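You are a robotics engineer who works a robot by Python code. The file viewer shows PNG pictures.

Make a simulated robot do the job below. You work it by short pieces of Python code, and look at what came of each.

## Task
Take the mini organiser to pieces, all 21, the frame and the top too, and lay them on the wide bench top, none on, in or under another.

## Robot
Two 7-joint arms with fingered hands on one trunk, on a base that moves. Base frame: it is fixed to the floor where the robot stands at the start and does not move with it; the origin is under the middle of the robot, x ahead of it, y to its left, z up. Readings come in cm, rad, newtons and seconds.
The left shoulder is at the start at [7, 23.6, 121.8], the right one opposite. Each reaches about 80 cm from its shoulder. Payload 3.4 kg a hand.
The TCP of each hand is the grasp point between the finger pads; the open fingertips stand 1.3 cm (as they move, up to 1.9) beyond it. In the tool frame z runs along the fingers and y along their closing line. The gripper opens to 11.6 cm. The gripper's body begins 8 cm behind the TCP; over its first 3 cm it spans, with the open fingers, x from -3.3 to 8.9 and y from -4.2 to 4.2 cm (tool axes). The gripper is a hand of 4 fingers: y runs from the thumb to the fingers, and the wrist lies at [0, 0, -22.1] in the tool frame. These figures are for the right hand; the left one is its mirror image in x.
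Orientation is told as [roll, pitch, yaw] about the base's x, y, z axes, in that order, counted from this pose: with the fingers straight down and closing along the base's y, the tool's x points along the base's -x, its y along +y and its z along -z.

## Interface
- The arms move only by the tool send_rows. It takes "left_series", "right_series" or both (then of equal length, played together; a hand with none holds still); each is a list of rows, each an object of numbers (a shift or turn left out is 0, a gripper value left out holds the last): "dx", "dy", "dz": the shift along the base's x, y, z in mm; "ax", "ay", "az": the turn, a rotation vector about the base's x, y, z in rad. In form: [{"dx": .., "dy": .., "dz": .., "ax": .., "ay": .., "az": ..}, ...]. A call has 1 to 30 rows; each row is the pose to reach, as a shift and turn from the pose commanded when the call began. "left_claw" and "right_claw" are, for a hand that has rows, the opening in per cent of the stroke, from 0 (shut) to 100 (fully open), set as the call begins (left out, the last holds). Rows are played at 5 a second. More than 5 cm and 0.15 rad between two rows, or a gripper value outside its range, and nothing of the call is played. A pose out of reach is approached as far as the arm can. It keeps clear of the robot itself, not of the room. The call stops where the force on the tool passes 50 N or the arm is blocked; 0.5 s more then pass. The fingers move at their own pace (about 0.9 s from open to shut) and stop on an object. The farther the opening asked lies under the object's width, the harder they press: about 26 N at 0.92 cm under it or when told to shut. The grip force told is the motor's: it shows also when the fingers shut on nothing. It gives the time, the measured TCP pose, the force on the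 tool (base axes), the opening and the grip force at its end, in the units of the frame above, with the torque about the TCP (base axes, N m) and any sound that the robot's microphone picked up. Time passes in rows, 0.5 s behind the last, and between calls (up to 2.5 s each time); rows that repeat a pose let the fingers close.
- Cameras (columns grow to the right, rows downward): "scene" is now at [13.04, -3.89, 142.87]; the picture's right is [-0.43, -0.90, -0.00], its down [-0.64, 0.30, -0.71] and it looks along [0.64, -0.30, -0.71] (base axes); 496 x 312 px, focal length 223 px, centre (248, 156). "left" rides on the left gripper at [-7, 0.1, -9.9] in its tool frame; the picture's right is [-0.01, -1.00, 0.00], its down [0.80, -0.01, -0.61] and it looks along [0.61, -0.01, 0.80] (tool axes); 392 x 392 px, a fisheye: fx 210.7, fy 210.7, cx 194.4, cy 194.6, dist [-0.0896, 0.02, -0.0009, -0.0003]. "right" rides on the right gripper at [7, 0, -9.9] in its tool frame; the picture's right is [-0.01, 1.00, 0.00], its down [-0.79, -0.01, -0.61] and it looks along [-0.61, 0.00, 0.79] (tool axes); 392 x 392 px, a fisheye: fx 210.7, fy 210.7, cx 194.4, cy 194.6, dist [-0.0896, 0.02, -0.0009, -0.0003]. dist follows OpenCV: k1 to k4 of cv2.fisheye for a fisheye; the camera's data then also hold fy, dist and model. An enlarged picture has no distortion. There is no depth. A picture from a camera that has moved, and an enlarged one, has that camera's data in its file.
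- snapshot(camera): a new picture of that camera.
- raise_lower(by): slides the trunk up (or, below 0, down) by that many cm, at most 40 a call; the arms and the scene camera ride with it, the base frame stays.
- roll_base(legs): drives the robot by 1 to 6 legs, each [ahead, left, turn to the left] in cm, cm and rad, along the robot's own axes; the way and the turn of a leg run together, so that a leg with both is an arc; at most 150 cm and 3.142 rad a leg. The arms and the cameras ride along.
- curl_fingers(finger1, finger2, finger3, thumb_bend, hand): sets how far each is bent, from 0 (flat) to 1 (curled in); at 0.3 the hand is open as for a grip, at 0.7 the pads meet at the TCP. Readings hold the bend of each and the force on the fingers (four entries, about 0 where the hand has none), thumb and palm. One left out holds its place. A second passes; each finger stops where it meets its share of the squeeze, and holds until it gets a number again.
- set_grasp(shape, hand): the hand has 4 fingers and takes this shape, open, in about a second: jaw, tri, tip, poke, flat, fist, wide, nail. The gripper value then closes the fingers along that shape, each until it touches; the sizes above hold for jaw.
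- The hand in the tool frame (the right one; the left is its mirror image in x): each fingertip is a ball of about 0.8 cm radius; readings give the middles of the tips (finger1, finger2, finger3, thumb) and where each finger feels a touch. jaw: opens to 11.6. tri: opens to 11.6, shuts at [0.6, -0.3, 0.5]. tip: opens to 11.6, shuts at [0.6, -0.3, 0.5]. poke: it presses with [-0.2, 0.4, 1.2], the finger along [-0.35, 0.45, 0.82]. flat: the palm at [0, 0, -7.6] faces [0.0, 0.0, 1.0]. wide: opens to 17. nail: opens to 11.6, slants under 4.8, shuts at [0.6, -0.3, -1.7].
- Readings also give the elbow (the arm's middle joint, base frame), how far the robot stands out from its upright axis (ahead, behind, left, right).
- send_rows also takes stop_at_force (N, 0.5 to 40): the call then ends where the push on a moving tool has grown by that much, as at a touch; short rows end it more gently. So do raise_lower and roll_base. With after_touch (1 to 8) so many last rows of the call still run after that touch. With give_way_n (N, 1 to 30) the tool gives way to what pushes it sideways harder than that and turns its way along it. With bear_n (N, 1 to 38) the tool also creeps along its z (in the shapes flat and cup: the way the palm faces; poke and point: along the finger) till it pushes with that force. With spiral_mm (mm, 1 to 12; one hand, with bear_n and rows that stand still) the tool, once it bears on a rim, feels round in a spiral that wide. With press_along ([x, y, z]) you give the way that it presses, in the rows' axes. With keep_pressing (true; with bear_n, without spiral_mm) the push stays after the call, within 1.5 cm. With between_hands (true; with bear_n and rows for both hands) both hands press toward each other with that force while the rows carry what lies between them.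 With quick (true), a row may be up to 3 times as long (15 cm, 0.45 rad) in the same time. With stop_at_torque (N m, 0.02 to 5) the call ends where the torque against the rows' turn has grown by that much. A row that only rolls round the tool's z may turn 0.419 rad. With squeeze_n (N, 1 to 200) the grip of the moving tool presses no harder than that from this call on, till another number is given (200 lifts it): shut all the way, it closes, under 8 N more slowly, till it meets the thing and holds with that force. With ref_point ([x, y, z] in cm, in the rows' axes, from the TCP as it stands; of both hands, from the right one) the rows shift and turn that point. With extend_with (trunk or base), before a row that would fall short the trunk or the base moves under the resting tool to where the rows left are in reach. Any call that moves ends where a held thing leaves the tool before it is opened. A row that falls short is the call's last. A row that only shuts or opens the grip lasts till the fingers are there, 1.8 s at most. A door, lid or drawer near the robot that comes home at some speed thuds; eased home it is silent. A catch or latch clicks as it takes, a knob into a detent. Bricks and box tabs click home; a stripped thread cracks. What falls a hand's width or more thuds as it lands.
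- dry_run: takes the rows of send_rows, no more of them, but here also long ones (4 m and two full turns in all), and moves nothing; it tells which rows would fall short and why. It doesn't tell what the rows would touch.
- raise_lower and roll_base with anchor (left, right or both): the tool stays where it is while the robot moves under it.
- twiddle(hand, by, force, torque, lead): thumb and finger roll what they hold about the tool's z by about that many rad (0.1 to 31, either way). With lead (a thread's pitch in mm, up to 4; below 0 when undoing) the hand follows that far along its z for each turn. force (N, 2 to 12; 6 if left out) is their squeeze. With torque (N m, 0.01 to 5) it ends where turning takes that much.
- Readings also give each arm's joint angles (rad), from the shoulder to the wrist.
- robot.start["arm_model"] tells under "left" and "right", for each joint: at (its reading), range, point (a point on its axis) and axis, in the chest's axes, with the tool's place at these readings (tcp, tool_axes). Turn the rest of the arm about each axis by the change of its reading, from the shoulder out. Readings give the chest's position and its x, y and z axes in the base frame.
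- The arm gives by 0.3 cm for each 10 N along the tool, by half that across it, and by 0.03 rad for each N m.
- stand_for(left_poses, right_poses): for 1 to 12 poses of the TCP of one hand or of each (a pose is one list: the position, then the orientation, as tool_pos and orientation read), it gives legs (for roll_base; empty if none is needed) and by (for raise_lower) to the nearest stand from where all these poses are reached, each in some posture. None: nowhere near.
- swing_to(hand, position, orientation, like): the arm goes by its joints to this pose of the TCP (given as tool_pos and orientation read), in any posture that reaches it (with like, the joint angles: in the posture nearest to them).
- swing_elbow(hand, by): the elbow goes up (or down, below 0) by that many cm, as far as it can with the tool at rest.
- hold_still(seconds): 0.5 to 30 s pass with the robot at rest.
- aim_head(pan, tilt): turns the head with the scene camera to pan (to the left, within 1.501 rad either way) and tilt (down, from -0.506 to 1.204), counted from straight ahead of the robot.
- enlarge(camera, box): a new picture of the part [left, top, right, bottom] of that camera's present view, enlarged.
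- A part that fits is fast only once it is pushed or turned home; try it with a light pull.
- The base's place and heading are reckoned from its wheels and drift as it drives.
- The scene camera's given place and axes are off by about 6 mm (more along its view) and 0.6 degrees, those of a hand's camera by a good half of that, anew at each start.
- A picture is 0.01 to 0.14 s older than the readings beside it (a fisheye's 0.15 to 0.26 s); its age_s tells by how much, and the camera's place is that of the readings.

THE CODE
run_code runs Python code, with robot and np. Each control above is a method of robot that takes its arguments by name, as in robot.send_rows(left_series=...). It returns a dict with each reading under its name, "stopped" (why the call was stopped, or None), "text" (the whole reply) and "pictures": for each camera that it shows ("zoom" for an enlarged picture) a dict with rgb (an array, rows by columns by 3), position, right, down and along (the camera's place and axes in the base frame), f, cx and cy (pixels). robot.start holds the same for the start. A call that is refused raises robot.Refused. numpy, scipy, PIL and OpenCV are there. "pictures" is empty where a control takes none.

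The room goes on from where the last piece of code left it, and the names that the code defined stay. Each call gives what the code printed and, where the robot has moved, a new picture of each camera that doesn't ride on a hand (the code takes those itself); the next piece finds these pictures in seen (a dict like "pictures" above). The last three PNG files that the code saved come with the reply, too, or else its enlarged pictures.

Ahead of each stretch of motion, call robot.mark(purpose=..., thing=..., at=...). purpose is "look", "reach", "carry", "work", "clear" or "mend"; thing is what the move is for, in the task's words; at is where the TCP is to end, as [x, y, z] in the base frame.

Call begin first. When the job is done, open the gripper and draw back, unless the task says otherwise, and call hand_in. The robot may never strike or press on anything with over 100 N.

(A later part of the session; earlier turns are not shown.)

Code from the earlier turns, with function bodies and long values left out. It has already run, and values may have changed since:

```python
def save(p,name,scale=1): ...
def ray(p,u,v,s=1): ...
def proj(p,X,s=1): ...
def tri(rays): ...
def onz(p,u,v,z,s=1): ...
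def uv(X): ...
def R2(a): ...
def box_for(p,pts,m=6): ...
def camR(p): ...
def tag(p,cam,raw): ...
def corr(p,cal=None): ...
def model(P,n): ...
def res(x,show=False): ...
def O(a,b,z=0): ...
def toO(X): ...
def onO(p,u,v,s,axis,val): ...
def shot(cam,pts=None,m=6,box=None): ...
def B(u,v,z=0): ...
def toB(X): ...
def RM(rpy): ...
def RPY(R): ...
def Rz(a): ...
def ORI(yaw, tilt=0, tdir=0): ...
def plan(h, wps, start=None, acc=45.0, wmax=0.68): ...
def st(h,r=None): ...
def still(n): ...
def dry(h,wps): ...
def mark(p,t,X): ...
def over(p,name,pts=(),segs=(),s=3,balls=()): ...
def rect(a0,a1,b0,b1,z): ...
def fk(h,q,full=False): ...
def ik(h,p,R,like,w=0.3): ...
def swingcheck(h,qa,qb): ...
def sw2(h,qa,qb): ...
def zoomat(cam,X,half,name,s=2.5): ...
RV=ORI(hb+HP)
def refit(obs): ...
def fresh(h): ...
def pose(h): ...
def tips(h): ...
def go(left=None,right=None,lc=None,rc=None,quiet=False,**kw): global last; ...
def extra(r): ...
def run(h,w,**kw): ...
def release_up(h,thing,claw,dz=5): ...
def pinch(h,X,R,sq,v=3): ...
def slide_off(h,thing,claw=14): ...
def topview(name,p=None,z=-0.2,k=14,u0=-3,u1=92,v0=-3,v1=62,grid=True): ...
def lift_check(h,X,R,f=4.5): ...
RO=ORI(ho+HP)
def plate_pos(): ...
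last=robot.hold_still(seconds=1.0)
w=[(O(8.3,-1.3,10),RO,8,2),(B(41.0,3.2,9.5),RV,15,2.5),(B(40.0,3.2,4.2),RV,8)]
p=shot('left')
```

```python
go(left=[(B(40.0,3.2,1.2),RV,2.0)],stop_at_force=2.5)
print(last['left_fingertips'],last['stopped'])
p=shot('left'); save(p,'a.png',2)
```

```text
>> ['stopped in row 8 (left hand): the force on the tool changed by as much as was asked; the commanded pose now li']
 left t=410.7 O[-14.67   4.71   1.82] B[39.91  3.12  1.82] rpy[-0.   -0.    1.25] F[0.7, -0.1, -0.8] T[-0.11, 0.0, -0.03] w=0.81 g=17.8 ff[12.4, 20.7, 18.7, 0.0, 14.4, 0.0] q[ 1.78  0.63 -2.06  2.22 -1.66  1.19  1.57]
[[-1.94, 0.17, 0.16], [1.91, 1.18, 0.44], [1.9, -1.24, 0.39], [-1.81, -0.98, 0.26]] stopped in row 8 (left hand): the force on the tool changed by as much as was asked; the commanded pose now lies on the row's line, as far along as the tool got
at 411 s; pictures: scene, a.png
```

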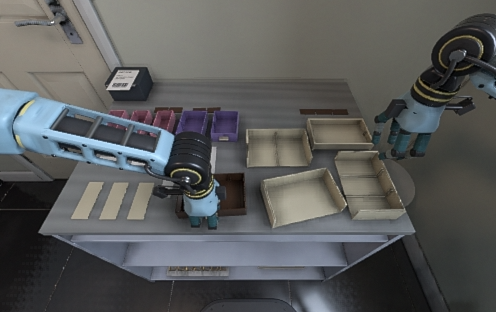

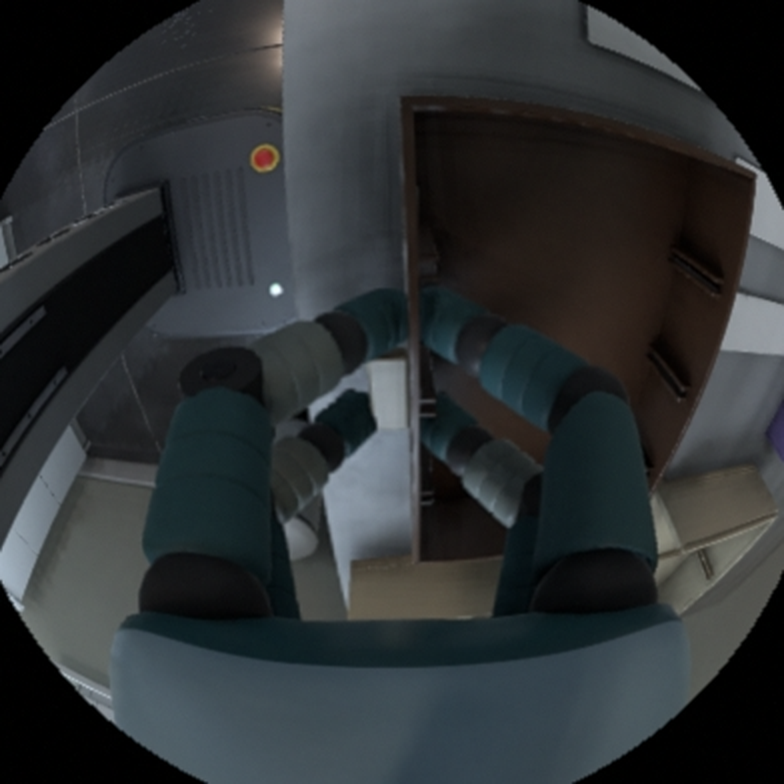

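```python
p0,R0=pose('left')
for tgt in (B(-5,3,22),B(-8,0,20),B(0,0,25),B(-12,5,22)):
    w=[(p0+[0,0,7],None,12,2.5),(B(30,2,17),RV,20,4),(tgt,RV,22)]
    rows=plan('left',w)
    print(toB(tgt),len(rows),robot.dry_run(left_series=rows)['text'][:400])
print(toB(np.array([35.5,-11.6,110])))
```

```text
[-5.  3. 22.] 16 every row is in reach
left fingertips at the last pose, as now bent (base frame): [[70.7, 11.5, 101.6], [68.5, 8.2, 101.3], [70.8, 7.5, 101.4], [71.8, 11.0, 101.5]]
[-8. -0. 20.] 17 every row is in reach
left fingertips at the last pose, as now bent (base frame): [[68.8, 15.3, 99.6], [66.6, 12.0, 99.3], [68.9, 11.2, 99.4], [69.9, 14.8, 99.5]]
[ 0.  0. 25.] 16 every row is in reach
left fingertips at the last pose, as now bent (base frame): [[66.3, 7.7, 104.6], [64.1, 4.4, 104.3], [66.4, 3.6, 104.4], [67.4, 7.2, 104.5]]
[-12.   5.  22.] 18 every row is in reach
left fingertips at the last pose, as now bent (base frame): [[74.7, 17.5, 101.6], [72.6, 14.2, 101.3], [74.9, 13.5, 101.4], [75.9, 17.1, 101.5]]
[ 26.   -23.44  30.25]
at 411 s; pictures: scene
```

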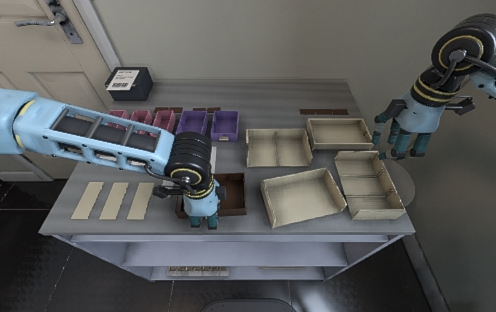

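```python
p0,R0=pose('left'); tgt=B(8,1,22)
mark('clear','brown drawer',tgt)
w=[(p0+[0,0,8],None,11,2.5),(B(30,2,17),RV,20,4),(tgt,RV,22)]
rows=[dict(dx=0.)]+plan('left',w)
t=robot.dry_run(left_series=rows)['text']; print(t[:100])
assert t.startswith('every')
go(left=rows,lc=22)
topview('a.png')
p=shot('scene',box=[40,70,240,240]); save(p,'b.png',2)
p=shot('scene',box=[220,80,430,240]); save(p,'c.png',2)
```

```text
every row is in reach
left fingertips at the last pose, as now bent (base frame): [[64.7, -0.2, 101.
 left t=415.8 O[-46.44   8.82  22.14] B[ 7.94  1.06 22.14] rpy[-0.   -0.01  1.25] F[-0.1, -0.6, -0.1] T[0.03, 0.02, 0.04] w=3.73 g=0.0 ff[0.0, 0.1, 0.0, 0.1, 0.0, 0.1] q[ 2.14  1.74 -1.67  2.15 -1.39  2.    0.46]
at 416 s; pictures: scene, a.png, b.png, c.png
```

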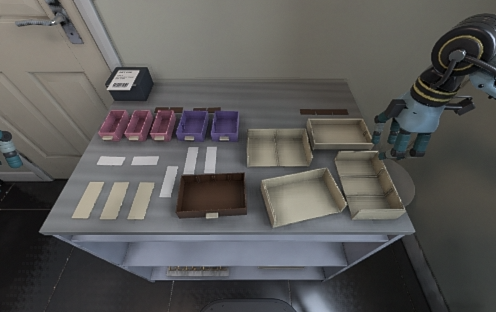

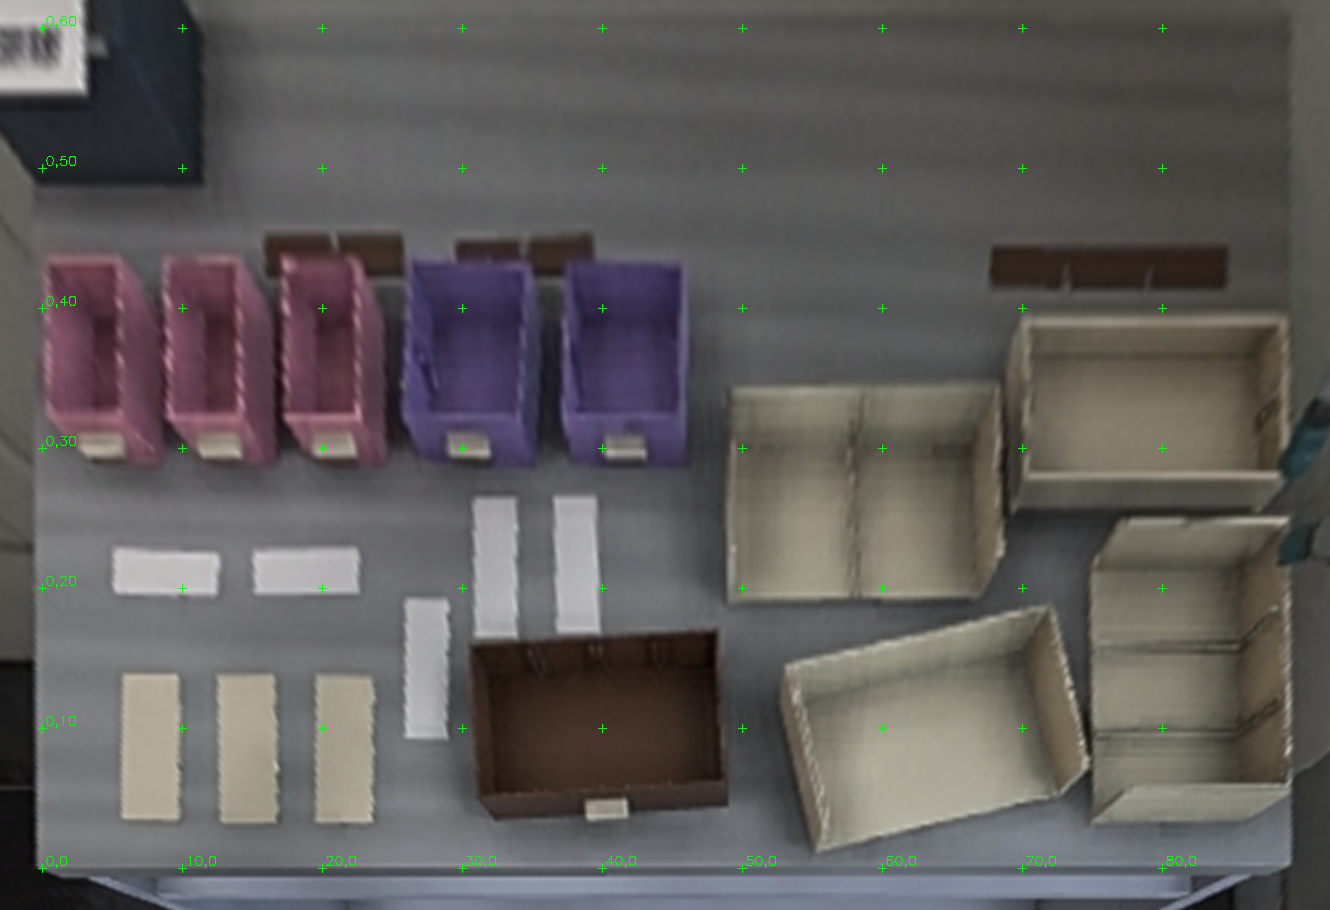

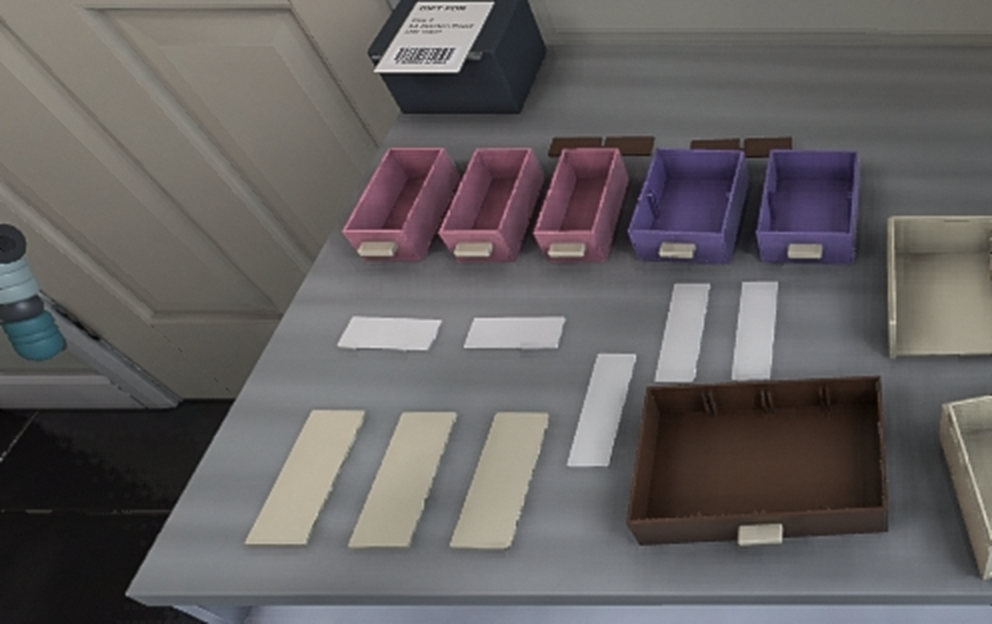

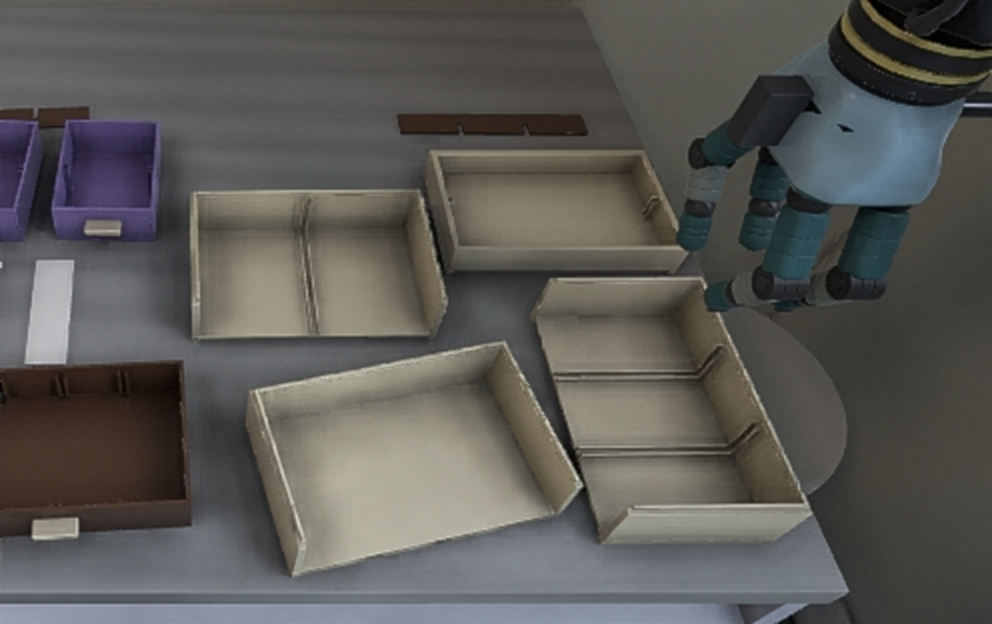

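```python
pa=shot('scene',box=[40,70,430,240])
p0,R0=pose('right'); tgt=B(78,11,22)
mark('clear','organiser pieces',tgt)
rows=plan('right',[(tgt,None,9)])
t=robot.dry_run(right_series=rows)['text']; print(t[:60]); assert t.startswith('every')
go(right=rows,left=still(1),rc=60,lc=60)
print([l for l in last['text'].split('\n') if 'sound' in l or 'hear' in l or 'elbow' in l])
pb=shot('scene',box=[40,70,430,240]); save(pb,'a.png',2.4)
topview('b.png',grid=False)
save(shot('right'),'c.png',2)
A=np.asarray(pa['rgb']).astype(float);Bm=np.asarray(pb['rgb']).astype(float)
print(A.shape,np.abs(A-Bm)[:, :int(A.shape[1]*0.8)].mean(),np.percentile(np.abs(A-Bm)[:, :int(A.shape[1]*0.8)],99.9))
```

```text
every row is in reach
right fingertips at the last pose, as 
 left t=417.3 O[-46.43   8.82  22.13] B[ 7.95  1.06 22.13] rpy[ 0.   -0.01  1.25] F[0.0, 0.5, 0.2] T[0.0, 0.0, -0.03] w=10.16 g=0.0 ff[0.0, 0.0, 0.1, 0.1, 0.1, 0.0] q[ 2.14  1.74 -1.68  2.15 -1.39  2.    0.46]
 right t=417.3 O[24.21  5.27 21.92] B[77.96 11.12 21.92] rpy[ 0.   -0.    1.26] F[-1.0, 0.1, -0.2] T[-0.03, 0.02, 0.03] w=10.2 g=0.1 ff[0.0, 0.0, 0.0, 0.0, 0.0, 0.0] q[ 1.56  1.16 -1.18  1.97 -1.42  1.93  0.84]
['left_elbow: [42.8, 15.0, 110.79]', 'right_elbow: [26.21, -83.56, 113.12]']
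(312, 496, 3) 1.8043846585513252 19.0
at 417 s; pictures: scene, a.png, b.png, c.png
```

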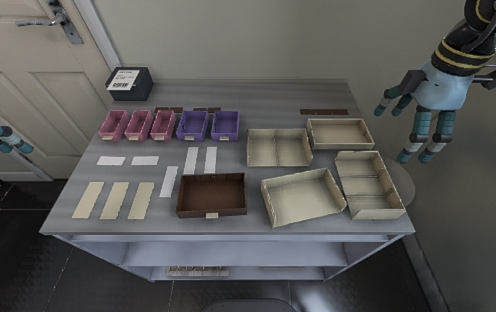

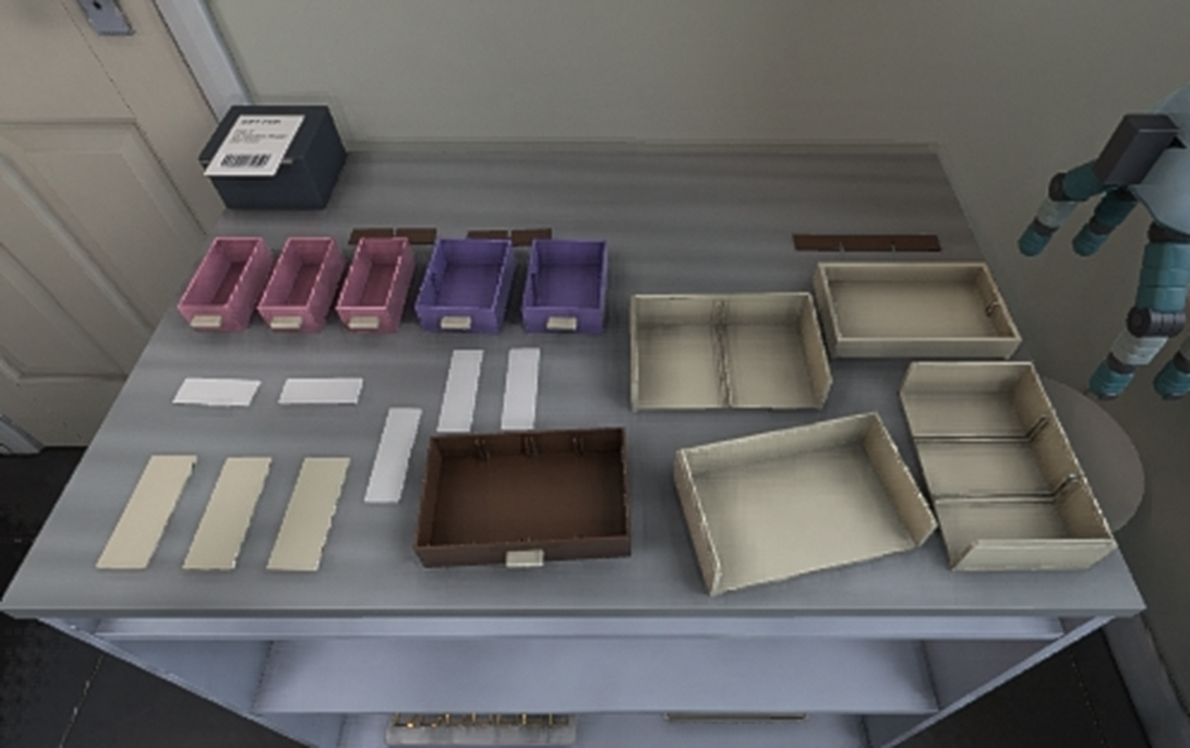

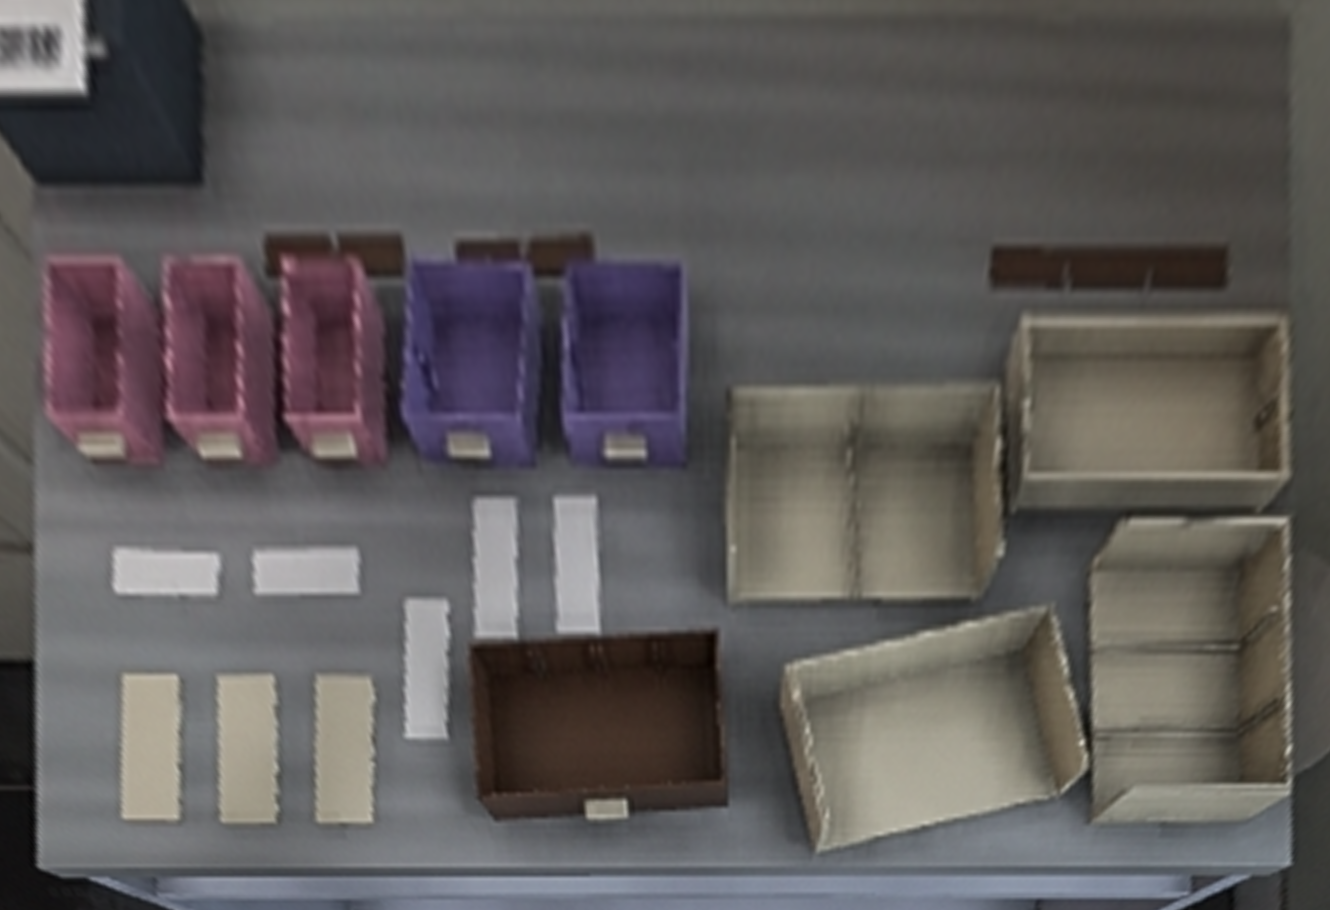

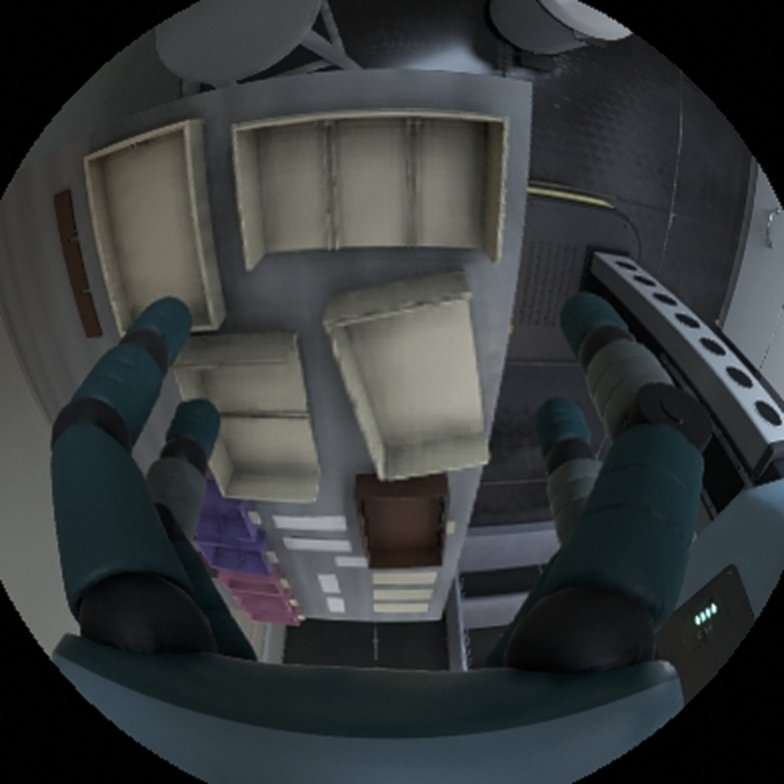

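```python
p=shot('left'); save(p,'a.png',2)
p=shot('right',box=[85,215,250,325]); save(p,'b.png',2)
```

```text
at 417 s; pictures: a.png, b.png
```

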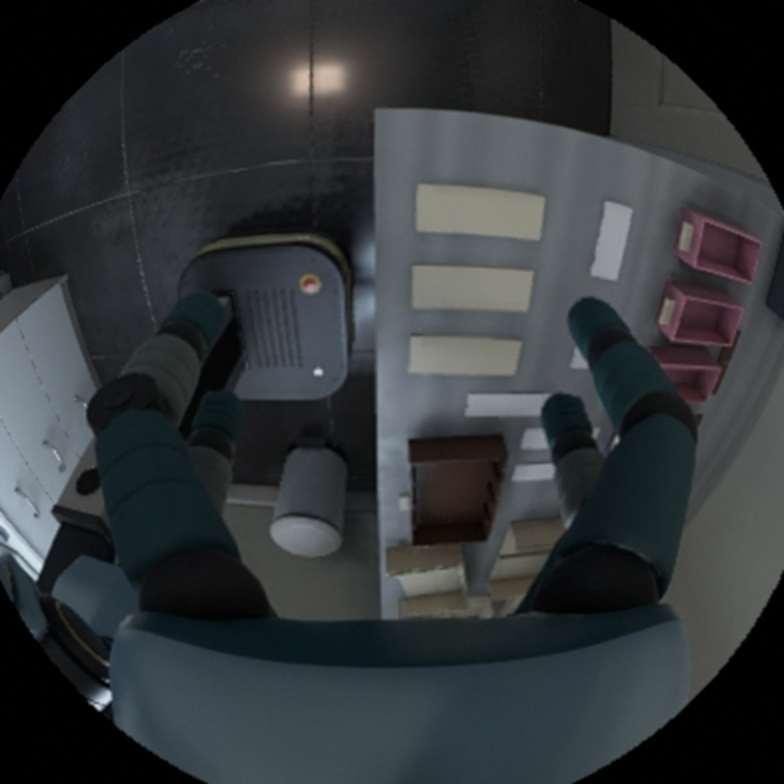

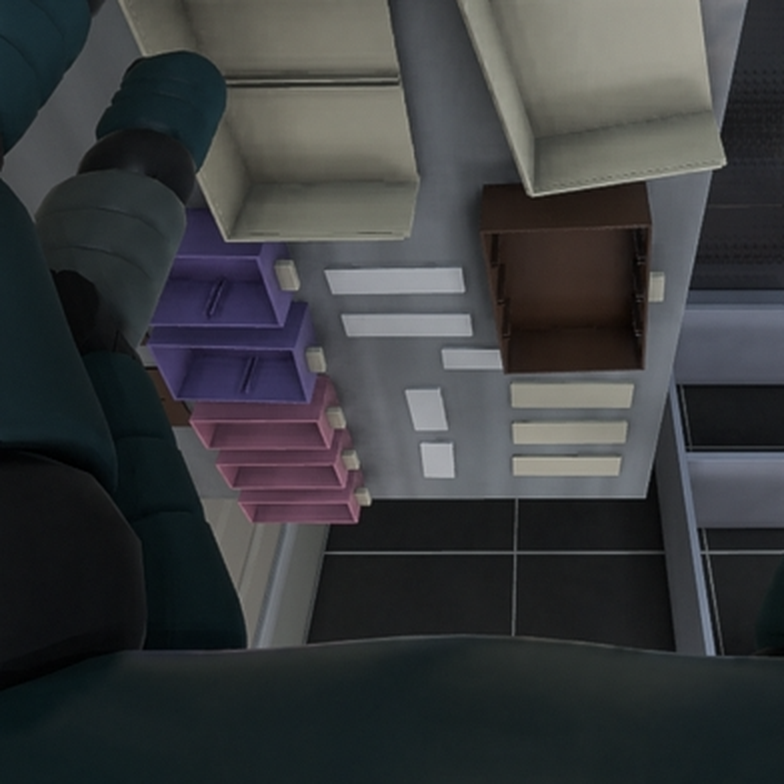

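Request:
hand_in()

```text
Handed in.
```

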